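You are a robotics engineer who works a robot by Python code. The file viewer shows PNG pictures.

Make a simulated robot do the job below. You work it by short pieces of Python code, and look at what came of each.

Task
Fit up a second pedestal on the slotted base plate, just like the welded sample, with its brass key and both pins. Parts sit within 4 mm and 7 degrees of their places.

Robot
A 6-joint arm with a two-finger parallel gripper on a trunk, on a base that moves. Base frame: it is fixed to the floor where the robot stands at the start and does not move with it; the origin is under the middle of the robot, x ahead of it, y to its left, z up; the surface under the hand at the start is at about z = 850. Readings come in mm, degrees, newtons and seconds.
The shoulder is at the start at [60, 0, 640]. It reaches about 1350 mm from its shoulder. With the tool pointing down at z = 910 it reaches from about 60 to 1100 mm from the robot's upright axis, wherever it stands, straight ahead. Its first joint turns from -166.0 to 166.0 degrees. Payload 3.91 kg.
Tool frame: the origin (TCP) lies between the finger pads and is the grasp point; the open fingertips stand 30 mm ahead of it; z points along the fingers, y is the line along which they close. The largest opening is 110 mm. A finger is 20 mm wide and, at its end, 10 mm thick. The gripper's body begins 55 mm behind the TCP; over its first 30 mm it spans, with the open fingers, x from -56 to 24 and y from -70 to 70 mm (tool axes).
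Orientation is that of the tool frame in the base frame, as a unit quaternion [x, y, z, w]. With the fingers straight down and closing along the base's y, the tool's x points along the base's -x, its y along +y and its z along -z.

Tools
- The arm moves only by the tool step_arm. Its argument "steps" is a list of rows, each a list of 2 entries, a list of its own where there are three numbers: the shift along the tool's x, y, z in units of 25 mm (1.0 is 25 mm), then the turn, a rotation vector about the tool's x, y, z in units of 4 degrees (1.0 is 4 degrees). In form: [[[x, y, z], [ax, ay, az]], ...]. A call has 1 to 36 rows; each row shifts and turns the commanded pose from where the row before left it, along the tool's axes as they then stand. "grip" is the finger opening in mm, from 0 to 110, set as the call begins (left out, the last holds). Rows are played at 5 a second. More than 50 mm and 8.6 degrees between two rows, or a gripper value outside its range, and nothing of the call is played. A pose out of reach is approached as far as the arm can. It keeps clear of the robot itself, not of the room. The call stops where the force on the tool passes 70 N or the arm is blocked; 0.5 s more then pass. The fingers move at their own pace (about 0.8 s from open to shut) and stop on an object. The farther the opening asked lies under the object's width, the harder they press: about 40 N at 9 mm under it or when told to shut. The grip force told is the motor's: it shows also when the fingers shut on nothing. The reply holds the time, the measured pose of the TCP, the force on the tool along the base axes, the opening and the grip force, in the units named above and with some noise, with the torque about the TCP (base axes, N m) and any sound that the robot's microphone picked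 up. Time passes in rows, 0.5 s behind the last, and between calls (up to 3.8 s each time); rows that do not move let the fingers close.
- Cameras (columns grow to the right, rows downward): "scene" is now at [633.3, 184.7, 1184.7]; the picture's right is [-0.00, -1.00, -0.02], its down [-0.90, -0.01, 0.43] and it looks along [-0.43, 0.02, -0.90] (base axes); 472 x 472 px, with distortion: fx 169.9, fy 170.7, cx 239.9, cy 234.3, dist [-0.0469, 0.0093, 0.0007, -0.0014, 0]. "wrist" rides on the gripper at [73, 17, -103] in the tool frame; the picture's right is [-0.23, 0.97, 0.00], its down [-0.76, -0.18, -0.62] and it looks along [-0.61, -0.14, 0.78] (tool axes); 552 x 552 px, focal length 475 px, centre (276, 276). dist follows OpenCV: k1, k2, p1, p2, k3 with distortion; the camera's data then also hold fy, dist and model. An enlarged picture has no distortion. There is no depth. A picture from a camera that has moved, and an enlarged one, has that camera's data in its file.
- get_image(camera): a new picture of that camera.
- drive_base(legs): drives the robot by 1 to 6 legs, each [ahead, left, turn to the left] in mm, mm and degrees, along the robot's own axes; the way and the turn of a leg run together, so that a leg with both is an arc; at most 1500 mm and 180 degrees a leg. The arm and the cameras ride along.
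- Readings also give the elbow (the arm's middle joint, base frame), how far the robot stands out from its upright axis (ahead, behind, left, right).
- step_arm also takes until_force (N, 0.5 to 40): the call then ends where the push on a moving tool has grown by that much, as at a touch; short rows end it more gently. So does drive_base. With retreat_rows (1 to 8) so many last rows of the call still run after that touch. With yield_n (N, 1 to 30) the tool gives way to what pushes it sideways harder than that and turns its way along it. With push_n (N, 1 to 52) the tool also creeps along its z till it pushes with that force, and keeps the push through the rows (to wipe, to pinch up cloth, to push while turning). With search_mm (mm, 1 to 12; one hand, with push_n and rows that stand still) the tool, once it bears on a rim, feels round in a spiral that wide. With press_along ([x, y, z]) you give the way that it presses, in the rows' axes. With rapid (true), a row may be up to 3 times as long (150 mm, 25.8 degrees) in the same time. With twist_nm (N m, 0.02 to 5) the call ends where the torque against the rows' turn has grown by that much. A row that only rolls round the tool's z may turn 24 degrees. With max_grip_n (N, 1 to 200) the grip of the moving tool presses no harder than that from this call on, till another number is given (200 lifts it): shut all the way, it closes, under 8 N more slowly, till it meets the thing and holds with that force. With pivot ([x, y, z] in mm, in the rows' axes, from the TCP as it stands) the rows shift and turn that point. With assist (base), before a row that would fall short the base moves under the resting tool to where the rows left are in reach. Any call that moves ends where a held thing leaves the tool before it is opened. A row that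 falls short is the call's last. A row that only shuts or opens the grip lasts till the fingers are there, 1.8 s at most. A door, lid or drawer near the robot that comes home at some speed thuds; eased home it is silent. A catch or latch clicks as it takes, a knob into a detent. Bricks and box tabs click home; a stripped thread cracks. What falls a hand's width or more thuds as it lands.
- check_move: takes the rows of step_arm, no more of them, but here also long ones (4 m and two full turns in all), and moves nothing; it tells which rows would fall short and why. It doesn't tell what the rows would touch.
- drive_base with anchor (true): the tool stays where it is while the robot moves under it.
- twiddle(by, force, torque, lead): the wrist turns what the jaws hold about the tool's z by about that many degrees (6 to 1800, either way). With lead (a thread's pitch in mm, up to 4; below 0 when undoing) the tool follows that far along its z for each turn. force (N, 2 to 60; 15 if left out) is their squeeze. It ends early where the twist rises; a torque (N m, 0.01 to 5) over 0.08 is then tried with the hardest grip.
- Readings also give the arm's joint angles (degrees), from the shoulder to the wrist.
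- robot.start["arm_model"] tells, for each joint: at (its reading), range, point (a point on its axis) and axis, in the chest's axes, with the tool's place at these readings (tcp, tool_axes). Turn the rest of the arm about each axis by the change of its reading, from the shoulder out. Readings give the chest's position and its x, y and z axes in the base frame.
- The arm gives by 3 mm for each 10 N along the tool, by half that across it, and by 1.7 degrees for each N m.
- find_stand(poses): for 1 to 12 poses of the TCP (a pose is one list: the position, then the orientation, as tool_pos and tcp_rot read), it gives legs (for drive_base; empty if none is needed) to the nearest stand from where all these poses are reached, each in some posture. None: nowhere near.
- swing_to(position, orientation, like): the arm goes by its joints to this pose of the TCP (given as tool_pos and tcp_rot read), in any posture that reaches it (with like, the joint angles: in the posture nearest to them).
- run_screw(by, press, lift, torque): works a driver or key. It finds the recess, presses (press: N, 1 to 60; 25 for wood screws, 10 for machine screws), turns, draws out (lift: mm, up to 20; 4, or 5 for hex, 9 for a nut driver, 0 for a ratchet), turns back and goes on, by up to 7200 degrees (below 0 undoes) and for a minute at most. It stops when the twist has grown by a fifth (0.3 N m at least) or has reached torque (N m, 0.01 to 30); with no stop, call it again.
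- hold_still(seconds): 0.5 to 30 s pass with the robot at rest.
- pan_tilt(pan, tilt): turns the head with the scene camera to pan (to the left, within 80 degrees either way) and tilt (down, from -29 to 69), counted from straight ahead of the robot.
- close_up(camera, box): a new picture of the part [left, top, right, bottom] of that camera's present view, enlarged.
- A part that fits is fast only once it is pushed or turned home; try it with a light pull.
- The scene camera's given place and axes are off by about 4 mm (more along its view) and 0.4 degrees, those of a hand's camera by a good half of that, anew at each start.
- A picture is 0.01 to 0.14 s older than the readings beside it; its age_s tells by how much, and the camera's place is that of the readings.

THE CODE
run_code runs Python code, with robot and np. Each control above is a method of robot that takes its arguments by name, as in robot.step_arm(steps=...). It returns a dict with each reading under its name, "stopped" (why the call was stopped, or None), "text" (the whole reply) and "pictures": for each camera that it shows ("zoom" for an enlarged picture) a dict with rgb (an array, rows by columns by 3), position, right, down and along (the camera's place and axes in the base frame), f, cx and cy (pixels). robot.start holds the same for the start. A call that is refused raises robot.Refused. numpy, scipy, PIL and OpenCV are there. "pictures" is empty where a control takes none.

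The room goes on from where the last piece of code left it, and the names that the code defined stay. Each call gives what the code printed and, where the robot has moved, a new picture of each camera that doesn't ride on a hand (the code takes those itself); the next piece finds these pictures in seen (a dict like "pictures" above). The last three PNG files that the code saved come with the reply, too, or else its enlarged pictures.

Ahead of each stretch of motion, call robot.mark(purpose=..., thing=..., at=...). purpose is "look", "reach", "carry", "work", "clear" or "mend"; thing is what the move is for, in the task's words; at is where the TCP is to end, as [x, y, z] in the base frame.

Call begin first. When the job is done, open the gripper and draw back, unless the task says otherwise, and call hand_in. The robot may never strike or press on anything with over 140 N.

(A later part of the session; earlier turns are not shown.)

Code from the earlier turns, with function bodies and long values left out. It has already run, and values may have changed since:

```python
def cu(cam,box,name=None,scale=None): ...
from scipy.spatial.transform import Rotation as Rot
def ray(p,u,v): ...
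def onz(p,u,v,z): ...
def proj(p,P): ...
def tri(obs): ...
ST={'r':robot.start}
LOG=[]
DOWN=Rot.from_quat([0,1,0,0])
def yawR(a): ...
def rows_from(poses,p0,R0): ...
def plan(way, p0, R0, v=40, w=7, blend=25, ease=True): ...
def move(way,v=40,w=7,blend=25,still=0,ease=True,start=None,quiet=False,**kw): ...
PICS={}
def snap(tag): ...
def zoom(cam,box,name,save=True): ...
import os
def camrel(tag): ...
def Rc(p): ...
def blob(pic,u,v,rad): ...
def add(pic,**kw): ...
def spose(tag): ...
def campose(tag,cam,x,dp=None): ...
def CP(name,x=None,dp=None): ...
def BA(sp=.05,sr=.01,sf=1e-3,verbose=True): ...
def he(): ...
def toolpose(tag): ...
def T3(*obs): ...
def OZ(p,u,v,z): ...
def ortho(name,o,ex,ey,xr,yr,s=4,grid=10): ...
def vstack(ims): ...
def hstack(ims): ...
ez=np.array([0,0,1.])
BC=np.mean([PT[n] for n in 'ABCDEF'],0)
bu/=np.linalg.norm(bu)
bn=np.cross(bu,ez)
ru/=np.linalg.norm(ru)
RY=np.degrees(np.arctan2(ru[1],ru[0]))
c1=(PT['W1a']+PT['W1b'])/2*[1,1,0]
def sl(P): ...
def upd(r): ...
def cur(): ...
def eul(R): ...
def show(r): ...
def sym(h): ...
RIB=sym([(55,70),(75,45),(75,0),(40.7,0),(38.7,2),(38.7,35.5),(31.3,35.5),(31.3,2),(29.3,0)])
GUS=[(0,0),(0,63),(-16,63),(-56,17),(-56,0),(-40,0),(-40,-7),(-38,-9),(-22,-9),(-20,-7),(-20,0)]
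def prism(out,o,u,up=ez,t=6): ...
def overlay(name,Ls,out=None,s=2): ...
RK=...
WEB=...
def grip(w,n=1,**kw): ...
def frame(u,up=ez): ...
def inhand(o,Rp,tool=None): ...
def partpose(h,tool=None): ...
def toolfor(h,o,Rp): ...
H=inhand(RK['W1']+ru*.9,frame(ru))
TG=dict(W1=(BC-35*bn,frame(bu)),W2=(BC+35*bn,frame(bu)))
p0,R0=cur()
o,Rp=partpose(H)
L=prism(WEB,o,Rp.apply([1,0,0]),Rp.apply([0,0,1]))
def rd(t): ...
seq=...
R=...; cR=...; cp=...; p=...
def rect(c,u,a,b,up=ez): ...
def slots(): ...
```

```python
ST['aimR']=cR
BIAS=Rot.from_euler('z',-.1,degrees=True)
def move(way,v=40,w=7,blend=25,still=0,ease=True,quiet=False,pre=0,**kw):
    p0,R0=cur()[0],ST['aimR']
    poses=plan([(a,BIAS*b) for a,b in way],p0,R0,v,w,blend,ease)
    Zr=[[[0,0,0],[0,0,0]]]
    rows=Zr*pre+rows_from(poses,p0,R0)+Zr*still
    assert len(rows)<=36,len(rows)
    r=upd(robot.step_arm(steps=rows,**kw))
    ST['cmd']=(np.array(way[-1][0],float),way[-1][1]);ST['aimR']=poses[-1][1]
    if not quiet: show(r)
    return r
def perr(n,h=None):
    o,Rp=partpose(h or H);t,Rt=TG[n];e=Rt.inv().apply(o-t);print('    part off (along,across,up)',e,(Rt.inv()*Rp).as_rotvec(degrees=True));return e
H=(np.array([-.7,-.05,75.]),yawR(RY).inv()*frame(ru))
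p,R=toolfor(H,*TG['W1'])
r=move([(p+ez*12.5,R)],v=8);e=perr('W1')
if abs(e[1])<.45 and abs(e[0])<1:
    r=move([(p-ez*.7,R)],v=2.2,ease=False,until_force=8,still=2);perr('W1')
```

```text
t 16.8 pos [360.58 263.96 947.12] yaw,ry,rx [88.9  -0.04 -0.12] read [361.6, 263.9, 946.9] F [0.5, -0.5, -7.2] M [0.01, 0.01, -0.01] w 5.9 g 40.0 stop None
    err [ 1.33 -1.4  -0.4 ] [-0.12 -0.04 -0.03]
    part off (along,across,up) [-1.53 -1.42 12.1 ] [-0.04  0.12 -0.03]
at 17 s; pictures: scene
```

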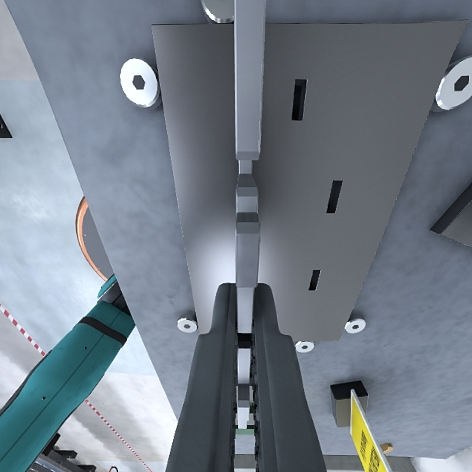

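```python
a,Ra=toolpose('p7');ST['aimP']=ST['aim'][0]+(ST['cmd'][0]-a)
OFFS=[(toolpose('p6')[0],np.array([-2.2,-1.9,1.2])),(cur()[0],cur()[0]-ST['aimP'])]
def off(p):
    wts=np.array([1/(np.linalg.norm((p-a)[:2])**2+40**2)**2 for a,_ in OFFS]);return wts@np.array([b for _,b in OFFS])/wts.sum()
def move(way,v=40,w=7,blend=25,still=0,ease=True,quiet=False,pre=0,rel=False,**kw):
    # rel: step from the measured pose; else from the tracked aim
    R0=ST['aimR'];p0=cur()[0] if rel else ST['aimP']+off(np.array(way[-1][0],float))
    poses=plan([(a,BIAS*b) for a,b in way],p0,R0,v,w,blend,ease)
    Zr=[[[0,0,0],[0,0,0]]]
    rows=Zr*pre+rows_from(poses,p0,R0)+Zr*still
    assert len(rows)<=36,len(rows)
    r=upd(robot.step_arm(steps=rows,**kw))
    ST['cmd']=(np.array(way[-1][0],float),way[-1][1]);ST['aimR']=poses[-1][1];ST['aimP']=ST['aimP']+poses[-1][0]-p0
    if not quiet: show(r);print('    act-aim',cur()[0]-ST['aimP'])
    if r['stopped']: ST['aimP']=cur()[0]-off(cur()[0])
    return r
r=move([(p+ez*11,R)],v=8,rel=True);e=perr('W1')
if abs(e[1])<.45 and abs(e[0])<1:
    r=move([(p-ez*.7,R)],v=2.2,ease=False,until_force=8,still=2,rel=True);perr('W1')
```

```text
t 17.3 pos [358.53 265.45 946.04] yaw,ry,rx [88.92 -0.07 -0.14] read [359.1, 263.9, 945.4] F [0.2, 0.1, -5.8] M [0.01, 0.04, -0.01] w 5.9 g 39.8 stop None
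    err [-0.71  0.09  0.02] [-0.14 -0.07 -0.01]
    act-aim [-3.46 -1.25  2.13]
    part off (along,across,up) [-0.1   0.62 11.02] [-0.07  0.14 -0.01]
at 17 s; pictures: scene
```

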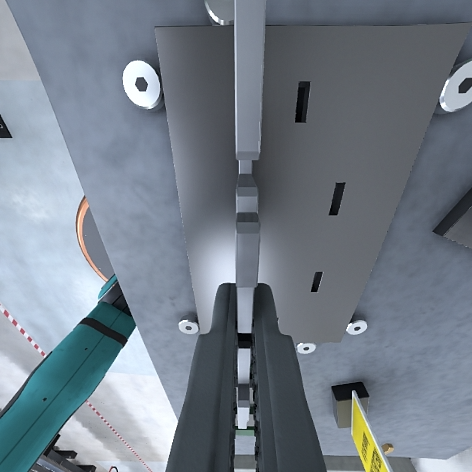

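```python
for i in range(2):
    r=upd(robot.hold_still(seconds=0.5));print(r['t'],cur()[0],eul(cur()[1]),cur()[0]-ST['aimP'],r['chest position'],r['chest axes'][2]);perr('W1')
for l in LOG[-5:]: print(l['t'],l['joint angles'],l['chest position'],l['chest axes'][2],l['robot x, y, heading'])
```

```text
17.8 [358.6  265.36 946.12] [88.91 -0.05 -0.12] [-3.39 -1.34  2.2 ] [61.9, 1.2, 638.8] [0.0015, 0.0005, 1.0]
    part off (along,across,up) [-0.16  0.57 11.1 ] [-0.06  0.12 -0.02]
18.3 [358.6  265.36 946.02] [88.91 -0.05 -0.12] [-3.39 -1.34  2.11] [61.9, 1.2, 638.8] [0.0015, 0.0005, 1.0]
    part off (along,across,up) [-0.16  0.57 11.  ] [-0.06  0.12 -0.02]
15.8 [-42.0, -18.9, 0.0, 119.6, -0.1, 79.2, -46.8] [61.9, 1.2, 638.8] [0.0015, 0.0005, 1.0] [2.7, 1.0, -0.1]
16.8 [-41.3, -18.7, 0.0, 120.2, -0.1, 78.5, -47.6] [61.9, 1.2, 638.8] [0.0015, 0.0005, 1.0] [2.7, 1.0, -0.1]
17.3 [-41.6, -18.8, 0.0, 120.3, -0.1, 78.4, -47.2] [61.8, 1.2, 638.8] [0.0015, 0.0005, 1.0] [2.7, 1.0, -0.1]
17.8 [-41.6, -18.8, 0.0, 120.3, -0.1, 78.4, -47.2] [61.9, 1.2, 638.8] [0.0015, 0.0005, 1.0] [2.7, 1.0, -0.1]
18.3 [-41.6, -18.8, 0.0, 120.3, -0.1, 78.4, -47.2] [61.9, 1.2, 638.8] [0.0015, 0.0005, 1.0] [2.7, 1.0, -0.1]
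at 18 s; pictures: scene
```

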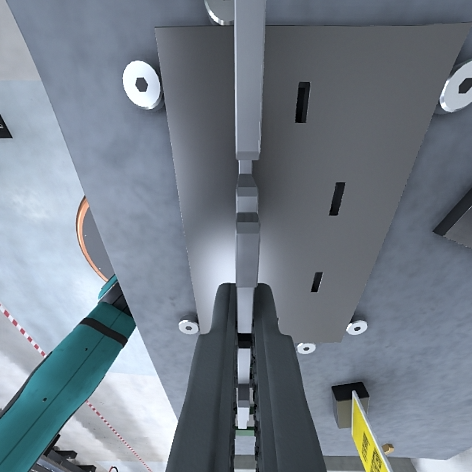

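```python
OFFS[1]=(OFFS[1][0],np.array([-3.1,-1.3,2.1]))
c=cur()[0];t=p-ez*.7;t[:2]=(t[:2]+c[:2])/2
r=move([(t+ez*10.5,R),(t,R)],v=2,blend=0.1,ease=False,until_force=8,still=2,rel=True);perr('W1')
```

```text
t 20.0 pos [359.56 265.7  934.26] yaw,ry,rx [88.92  0.03  0.11] read [361.7, 265.4, 933.7] F [-0.56, -0.01, -4.49] M [0.22, 0.0, 0.04] w 5.9 g 40.0 stop None
    err [ 0.63  0.34 -0.06] [ 0.11  0.03 -0.01]
    act-aim [-2.76 -0.99  2.04]
    part off (along,across,up) [ 0.49 -0.26 -0.76] [ 0.03 -0.1  -0.01]
at 20 s; pictures: scene
```

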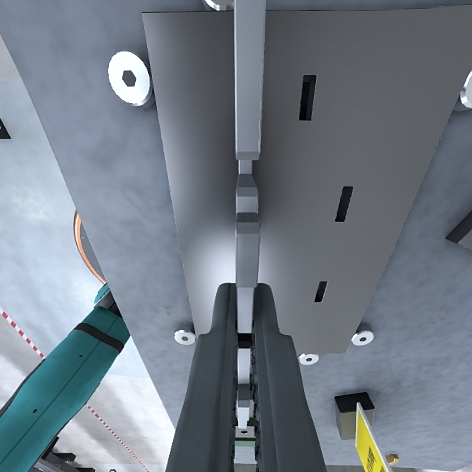

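```python
r=move([(cur()[0]-ez*3,R)],v=1.5,ease=False,still=2,rel=True);perr('W1')
snap('p8');L=prism(WEB,TG['W1'][0],bu);overlay('p8_w',[L,slots()],'wrist.png');overlay('p8_s',[L,slots()],'scene.png')
```

```text
t 20.9 pos [359.37 265.53 934.19] yaw,ry,rx [88.9  -0.03 -0.01] read [361.6, 265.2, 933.6] F [0.18, -0.97, 4.14] M [0.48, 0.0, 0.15] w 5.9 g 40.2 stop None
    err [-0.18 -0.17  2.93] [-0.01 -0.03 -0.03]
    act-aim [-2.94 -1.16  4.98]
    part off (along,across,up) [ 0.17 -0.17 -0.83] [-0.03  0.01 -0.03]
at 21 s; pictures: scene, wrist.png, scene.png
```

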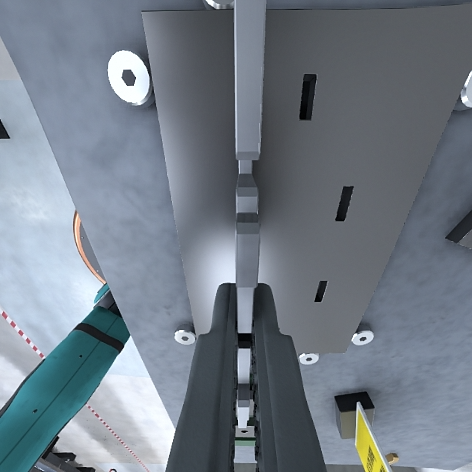

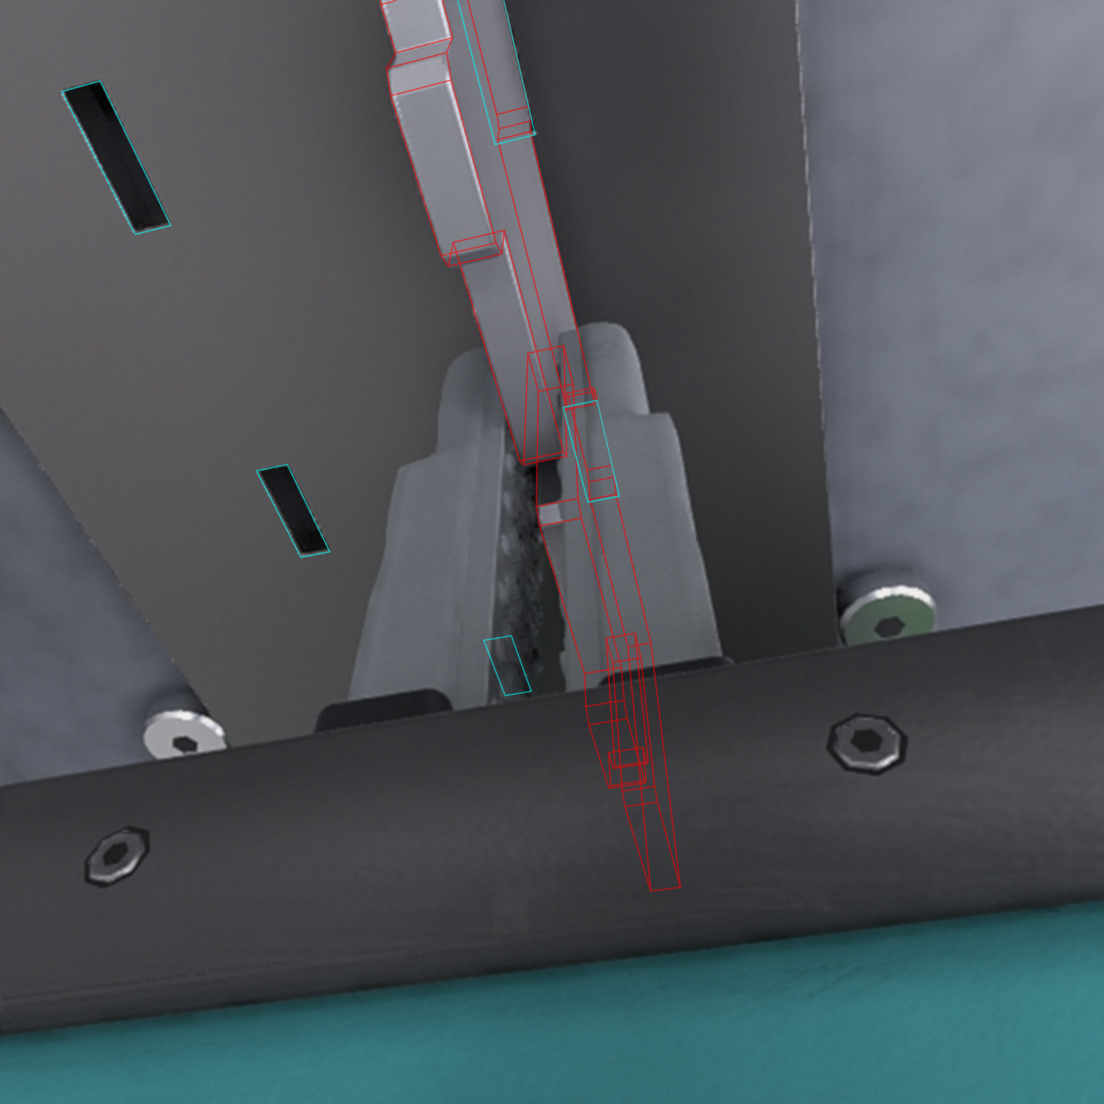

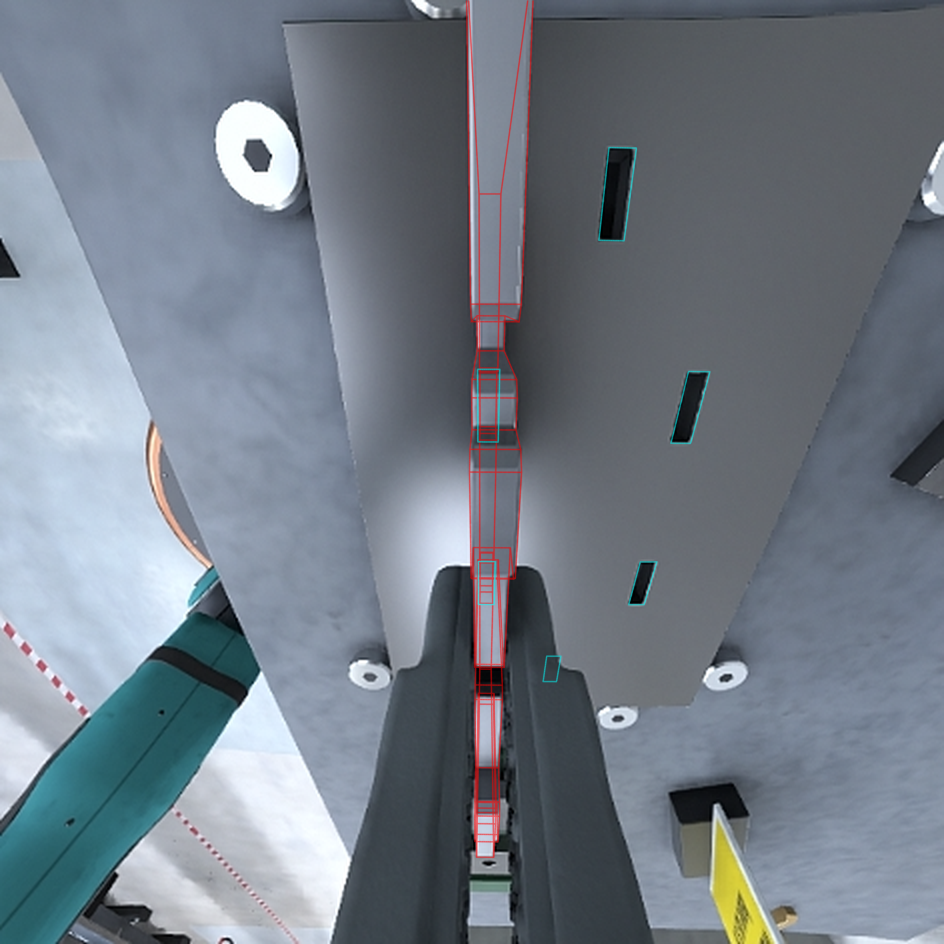

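```python
def release(w,up,thing,pre=2):
    c,_=cur();Rk=BIAS.inv()*ST['aimR'];a=ST['aimP']+off(c);t=np.array([a[0],a[1],c[2]+up])
    robot.mark(purpose='clear',thing=thing,at=t.round(1).tolist())
    return move([(t,Rk)],v=30,pre=pre,grip=w)
r=release(24,50,'first long web plate')
g=RK['W2']+ez*83
robot.mark(purpose='reach',thing='second long web plate',at=g.round(1).tolist())
r=move([(g+ez*60,yawR(RY)),(g,yawR(RY))],v=38,blend=25,still=1)
snap('p9');L=prism(WEB,RK['W2'],ru);overlay('p9_w',[L],'wrist.png');overlay('p9_s',[L,prism(WEB,TG['W1'][0],bu)],'scene.png')
```

```text
t 23.7 pos [359.66 264.89 983.86] yaw,ry,rx [88.92  0.03 -0.07] read [360.0, 265.4, 983.3] F [-0.1, -0.8, -0.1] M [-0.02, -0.01, -0.03] w 23.7 g 0.1 stop None
    err [ 0.45 -0.5  -0.33] [-0.07  0.03 -0.01]
    act-aim [-2.65 -1.8   1.77]
t 26.9 pos [503.34 594.84 946.16] yaw,ry,rx [88.91  0.06 -0.15] read [504.8, 594.0, 946.0] F [0.8, -0.3, -0.1] M [0.02, 0.0, -0.02] w 23.7 g 0.1 stop None
    err [ 0.82  1.57 -0.04] [-0.15  0.06  0.01]
    act-aim [-1.39 -0.33  1.16]
at 27 s; pictures: scene, wrist.png, scene.png
```

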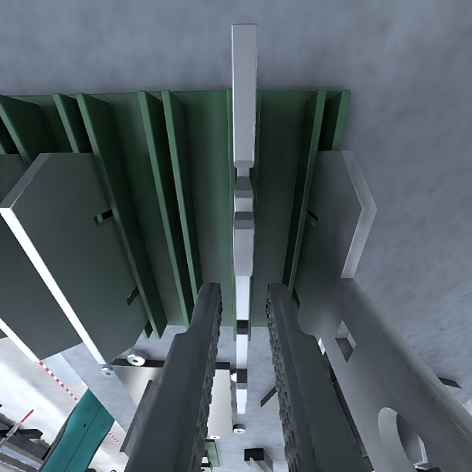

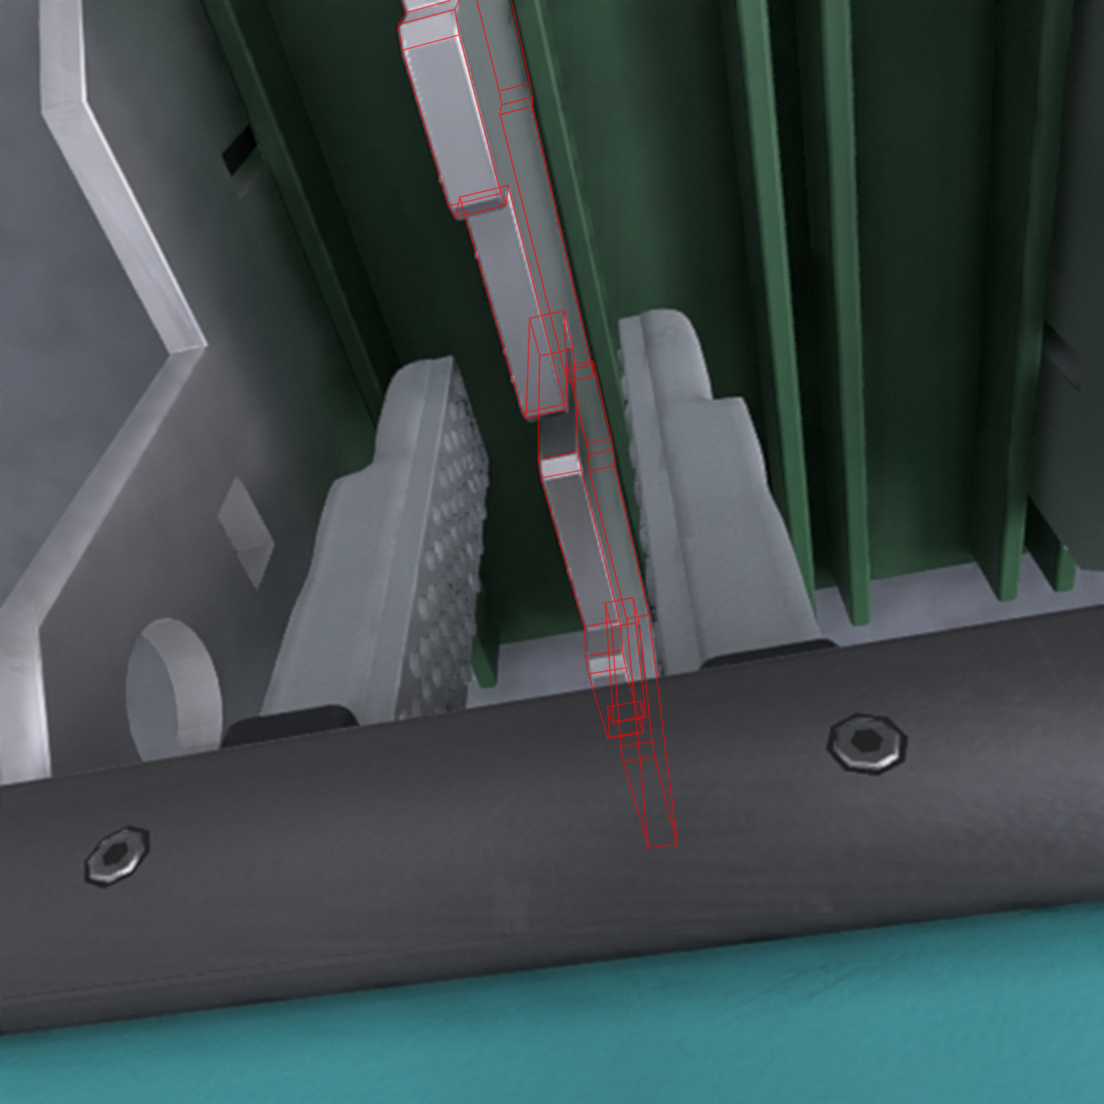

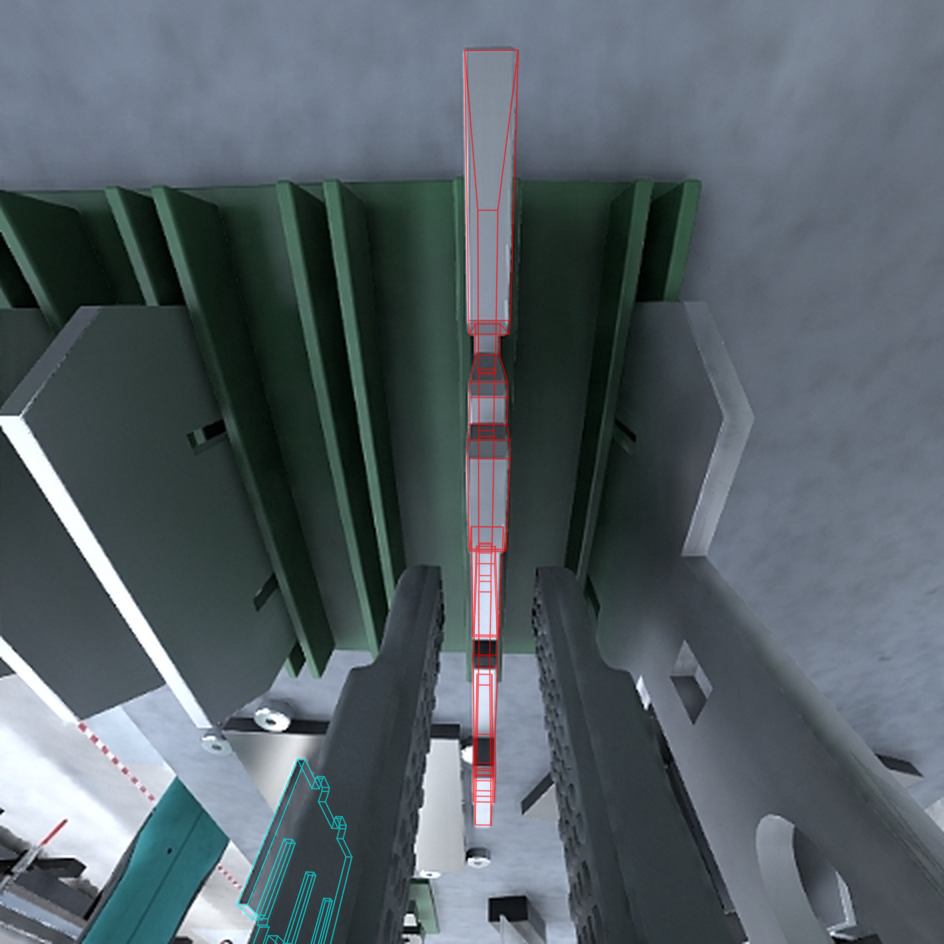

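```python
OFFS[0]=(OFFS[0][0],np.array([-1.7,-1.2,1.2]))
r=grip(0)
H=inhand(RK['W2']+ez*.6+ru*.2,frame(ru));print(H[0]);H=(H[0]*[1,0,1],yawR(RY).inv()*frame(ru))
p,R=toolfor(H,*TG['W2']);p0,R0=cur()
robot.mark(purpose='carry',thing='second long web plate',at=p.round(1).tolist())
r=move([(p0+ez*85,yawR(RY)),(p+ez*75,R),(p+ez*14,R)],v=38,blend=40,still=2);perr('W2')
def held(out,h=None,t=6):
    o,Rp=partpose(h or H);return prism(out,o,Rp.apply([1,0,0]),Rp.apply([0,0,1]),t)
snap('p10');Ls=[held(WEB),prism(WEB,TG['W1'][0],bu)];overlay('p10_w',Ls,'wrist.png');overlay('p10_s',Ls,'scene.png')
```

```text
t 27.8 pos [503.12 594.83 946.39] yaw,ry,rx [88.92  0.25 -0.17] read [504.6, 594.0, 946.1] F [-0.82, -0.09, 0.01] M [0.01, 0.07, -0.01] w 5.6 g 40.3 stop None
    err [0.6  1.56 0.19] [-0.17  0.25  0.01]
[ 1.11  0.21 82.6 ]
t 31.5 pos [429.59 266.32 956.  ] yaw,ry,rx [88.91  0.11 -0.18] read [430.7, 264.6, 956.1] F [0.53, 0.27, -7.22] M [0.0, -0.03, -0.06] w 5.8 g 39.4 stop None
    err [ 0.28  0.46 -0.62] [-0.18  0.11 -0.02]
    act-aim [-2.82 -0.84  1.48]
    part off (along,across,up) [ 0.2  -0.11 13.39] [ 0.11  0.18 -0.02]
at 31 s; pictures: scene, wrist.png, scene.png
```

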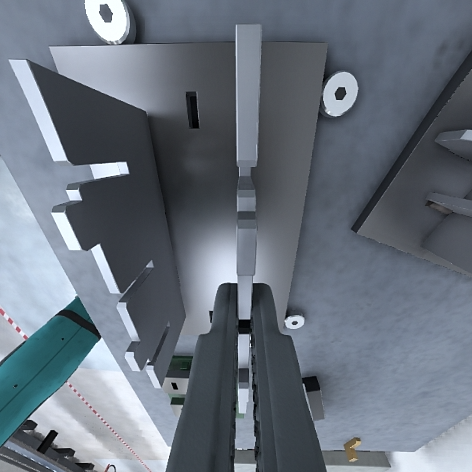

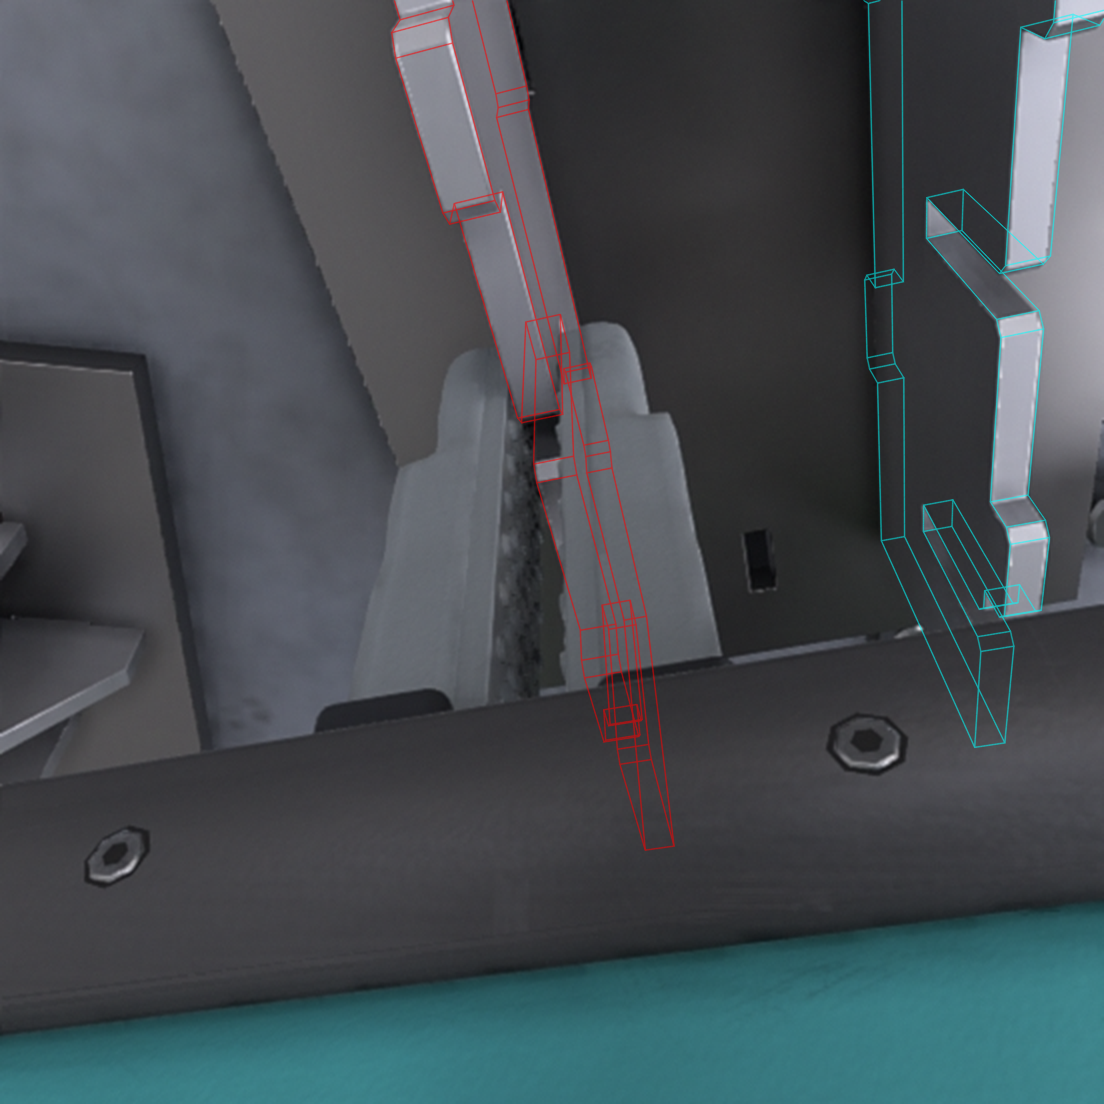

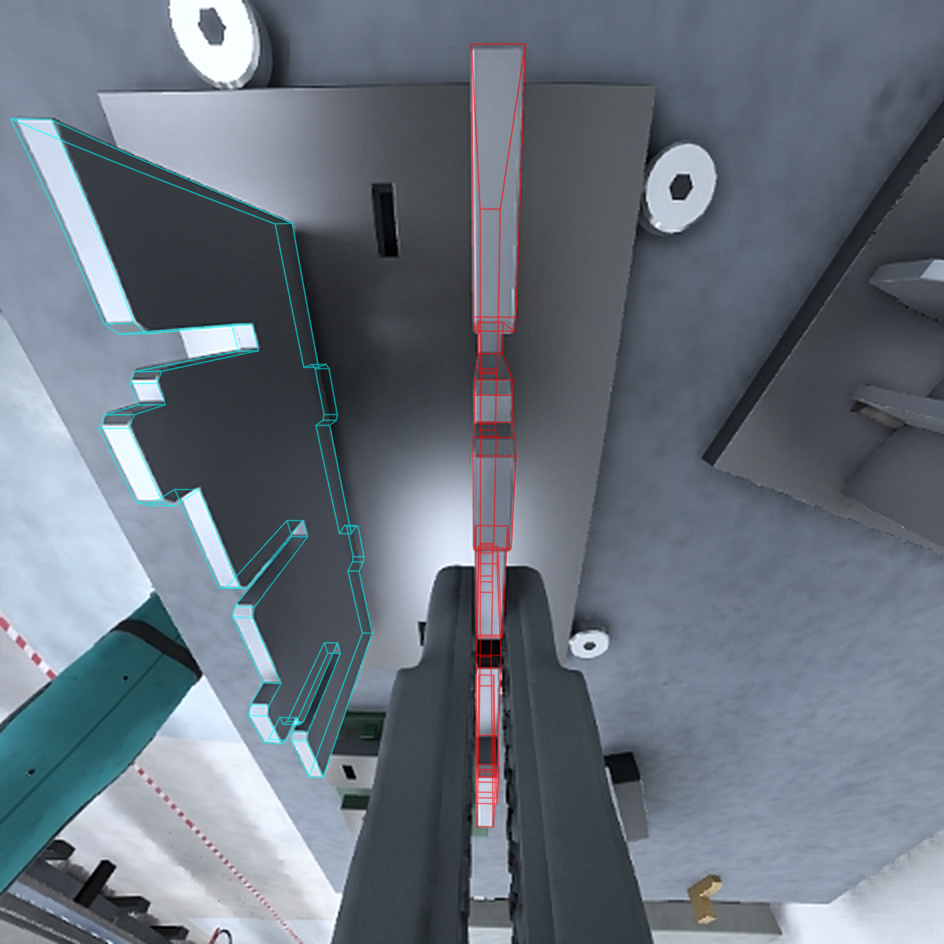

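```python
zoom('scene',[325,420,377,472],'p10_key')
def lower(n,over=2.5,v=2.5,uf=14,gain=.5):
    p,R=toolfor(H,*TG[n]);c=cur()[0];o,_=partpose(H);d=(TG[n][0]-o);d[:2]*=gain
    Rk=BIAS.inv()*ST['aimR'];t=c+d-ez*over
    r=move([(np.r_[t[:2],c[2]-1.5],Rk),(t,Rk)],v=v,blend=.1,ease=False,until_force=uf,still=2,rel=True);return perr(n)
e=lower('W2')
snap('p11');Ls=[prism(WEB,TG['W2'][0],bu),prism(WEB,TG['W1'][0],bu)];overlay('p11_s',Ls,'scene.png');os.remove('wrist.png')
```

```text
t 33.4 pos [429.38 265.74 942.37] yaw,ry,rx [88.91  0.28 -0.16] read [429.7, 264.6, 942.7] F [-1.36, 0.44, -1.96] M [-0.06, 0.09, 0.0] w 5.8 g 40.4 stop None
    err [-0.15 -0.48  2.26] [-0.16  0.28 -0.02]
    act-aim [-2.97 -1.33  3.74]
    part off (along,across,up) [-0.35  0.33 -0.24] [ 0.28  0.16 -0.02]
at 33 s; pictures: scene, p10_key.png, scene.png
```

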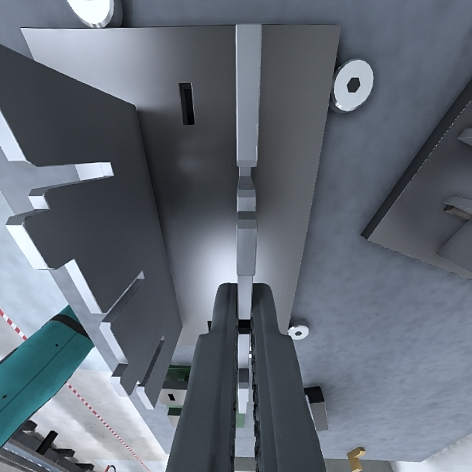

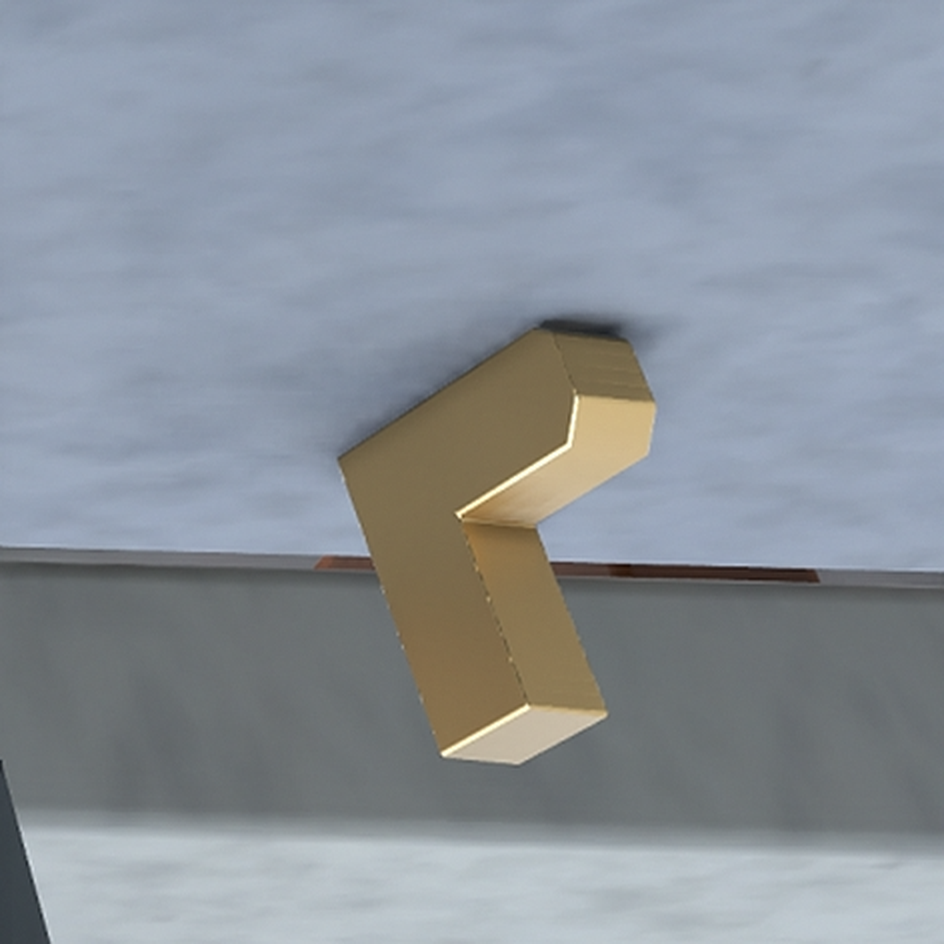

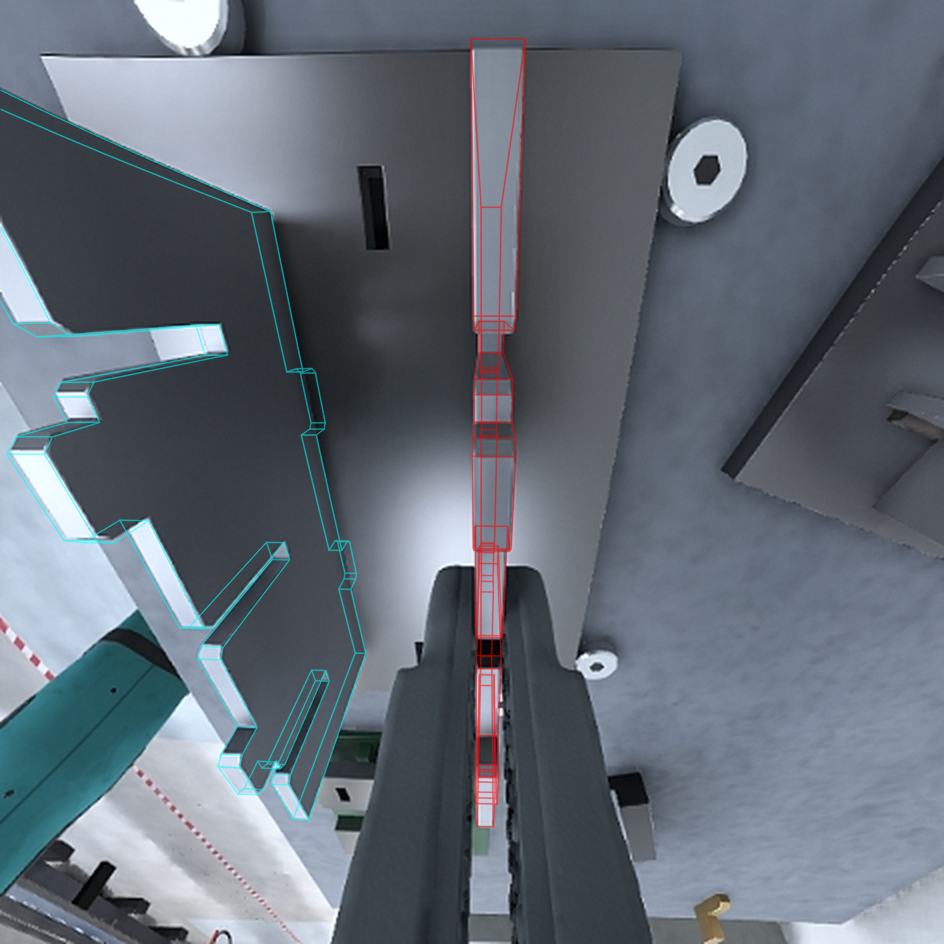

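```python
r=release(24,42,'second long web plate')
TG['R2']=(BC-66*bu,frame(bn));TG['R1']=(BC+66*bu,frame(bn));TG['T']=(BC.copy(),frame(bn))
g=RK['R2']+ez*72
robot.mark(purpose='reach',thing='first low cross rib',at=g.round(1).tolist())
r=move([(g+ez*68,yawR(RY)),(g,yawR(RY))],v=38,blend=30,still=1)
snap('p12');L=prism(RIB,RK['R2'],ru);overlay('p12_w',[L],'wrist.png');overlay('p12_s',[L,prism(GUS,RK['G1'],ru),prism(GUS,RK['G2'],ru)],'scene.png')
```

```text
t 36.2 pos [429.08 265.39 983.45] yaw,ry,rx [88.9  -0.04 -0.23] read [428.6, 264.3, 982.6] F [-0.3, -0.3, -0.8] M [-0.01, 0.0, 0.04] w 23.8 g 0.0 stop None
    err [-0.18 -0.37 -0.92] [-0.23 -0.04 -0.03]
    act-aim [-3.27 -1.67  1.18]
t 39.2 pos [406.88 598.37 925.8 ] yaw,ry,rx [88.9  -0.04 -0.27] read [407.2, 597.8, 925.6] F [-0.3, 0.3, -0.6] M [0.03, 0.04, 0.01] w 23.8 g 0.0 stop None
    err [ 0.35  3.37 -0.5 ] [-0.27 -0.04 -0.  ]
    act-aim [-1.35  2.17  0.7 ]
at 39 s; pictures: scene, wrist.png, scene.png
```

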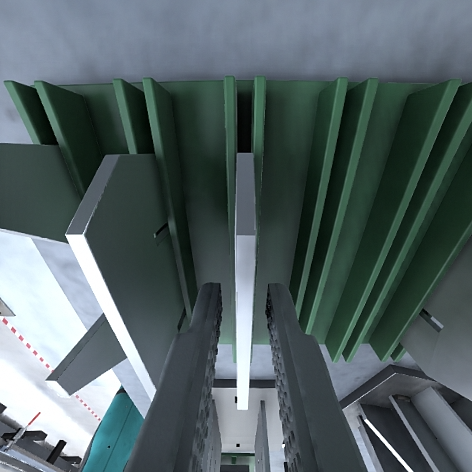

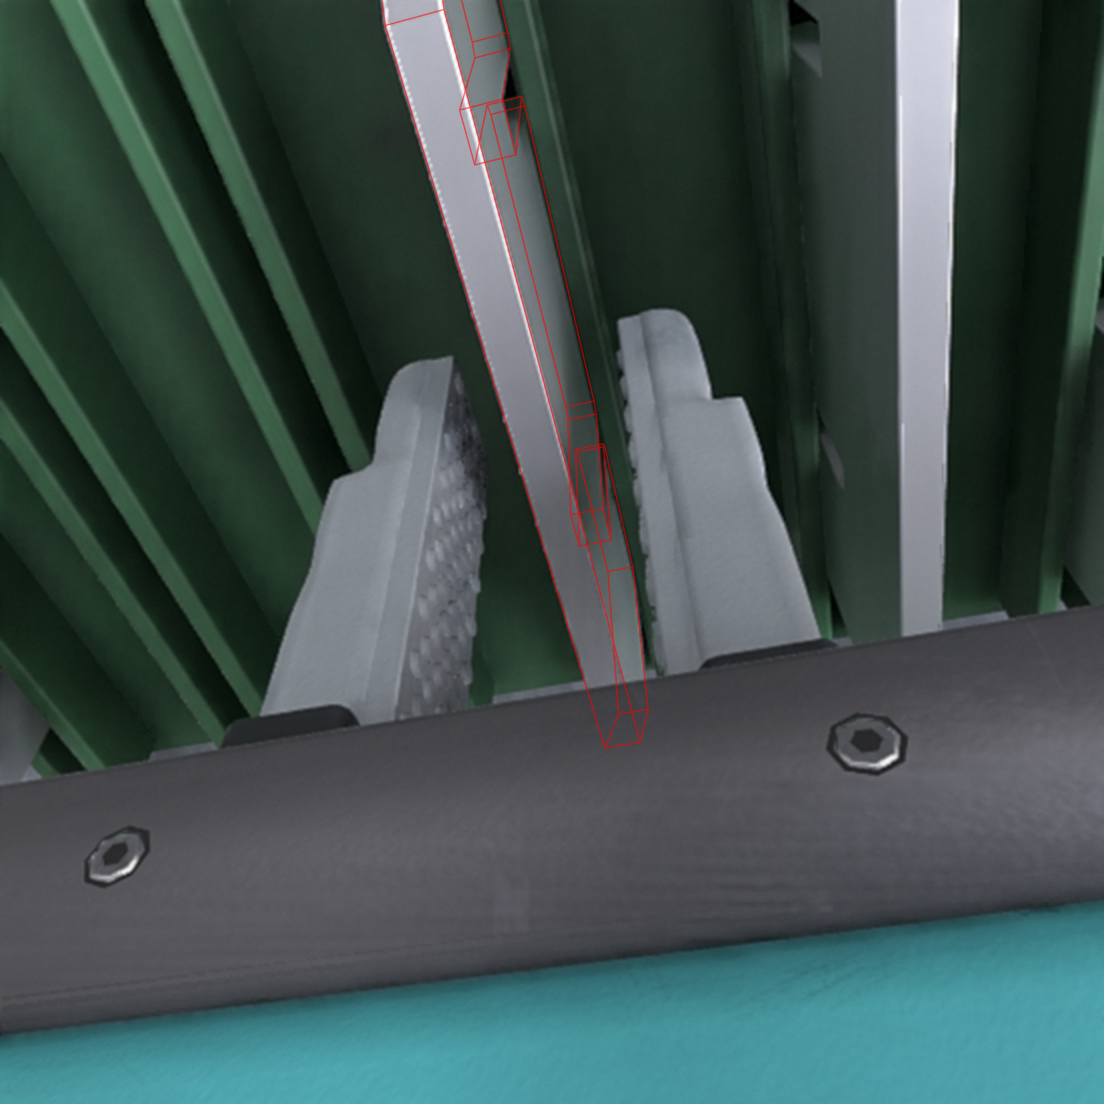

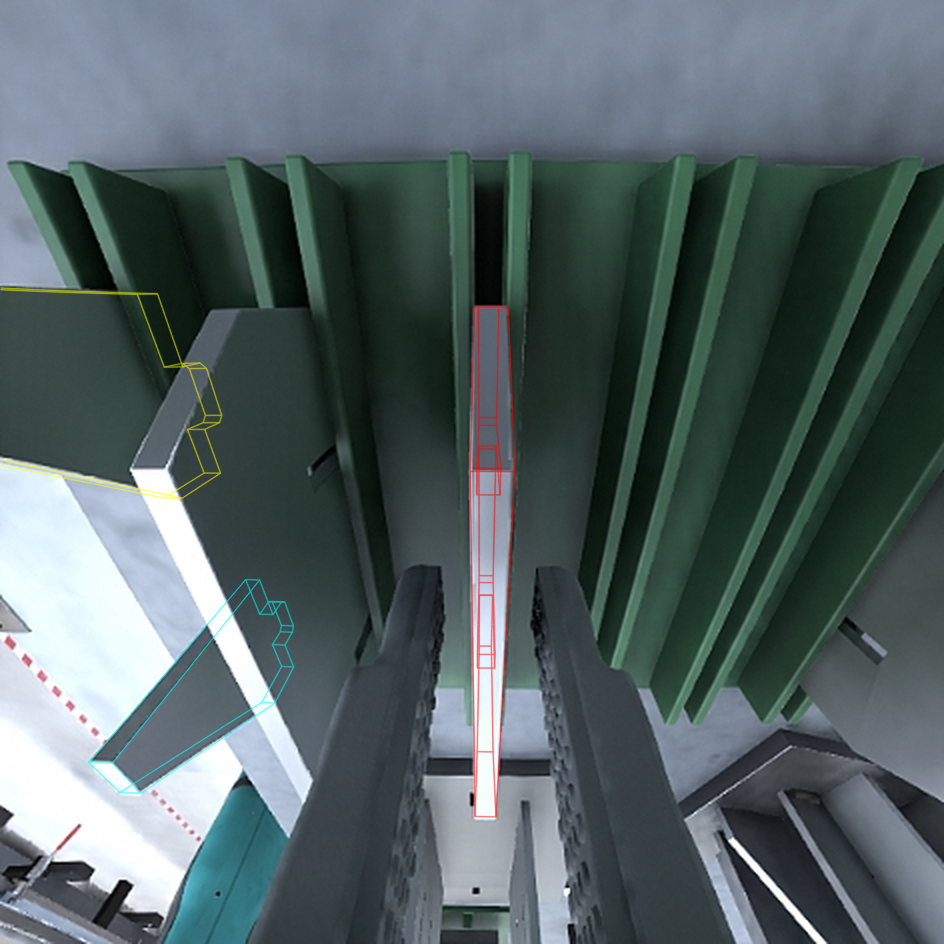

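```python
ALN=yawR(RY).inv()*frame(ru)
r=grip(0)
H=inhand(RK['R2'],frame(ru));print(H[0]);H=(H[0]*[1,0,1],ALN)
p,R=toolfor(H,*TG['R2']);p0,R0=cur();print(p,eul(R))
robot.mark(purpose='carry',thing='first low cross rib',at=p.round(1).tolist())
r=move([(p0+ez*100,yawR(RY)),(p+ez*115,R),(p+ez*75,R)],v=38,blend=22,still=2);perr('R2')
WL=[prism(WEB,TG['W2'][0],bu),prism(WEB,TG['W1'][0],bu)]
snap('p13');Ls=[held(RIB),WL[0]+WL[1]];overlay('p13_w',Ls,'wrist.png');overlay('p13_s',Ls,'scene.png')
```

```text
t 40.2 pos [406.74 598.26 925.92] yaw,ry,rx [88.91  0.04 -0.28] read [407.1, 597.7, 925.8] F [-0.14, 0.11, 0.07] M [-0.05, 0.01, -0.04] w 5.6 g 40.1 stop None
    err [ 0.2   3.26 -0.38] [-0.28  0.04  0.  ]
[ 2.91  0.1  71.63]
[395.98 199.36 931.65] [-1.07  0.   -0.  ]
t 45.3 pos [ 397.52  202.1  1006.69] yaw,ry,rx [-0.95  0.18 -0.12] read [396.9, 201.4, 1005.8] F [0.26, -0.03, -4.84] M [0.01, -0.02, -0.01] w 5.6 g 40.3 stop None
    err [1.55 2.74 0.04] [-0.12  0.18  0.12]
    act-aim [-1.55  1.44  2.14]
    part off (along,across,up) [ 1.27  2.61 75.05] [-0.12  0.18  0.12]
at 45 s; pictures: scene, wrist.png, scene.png
```

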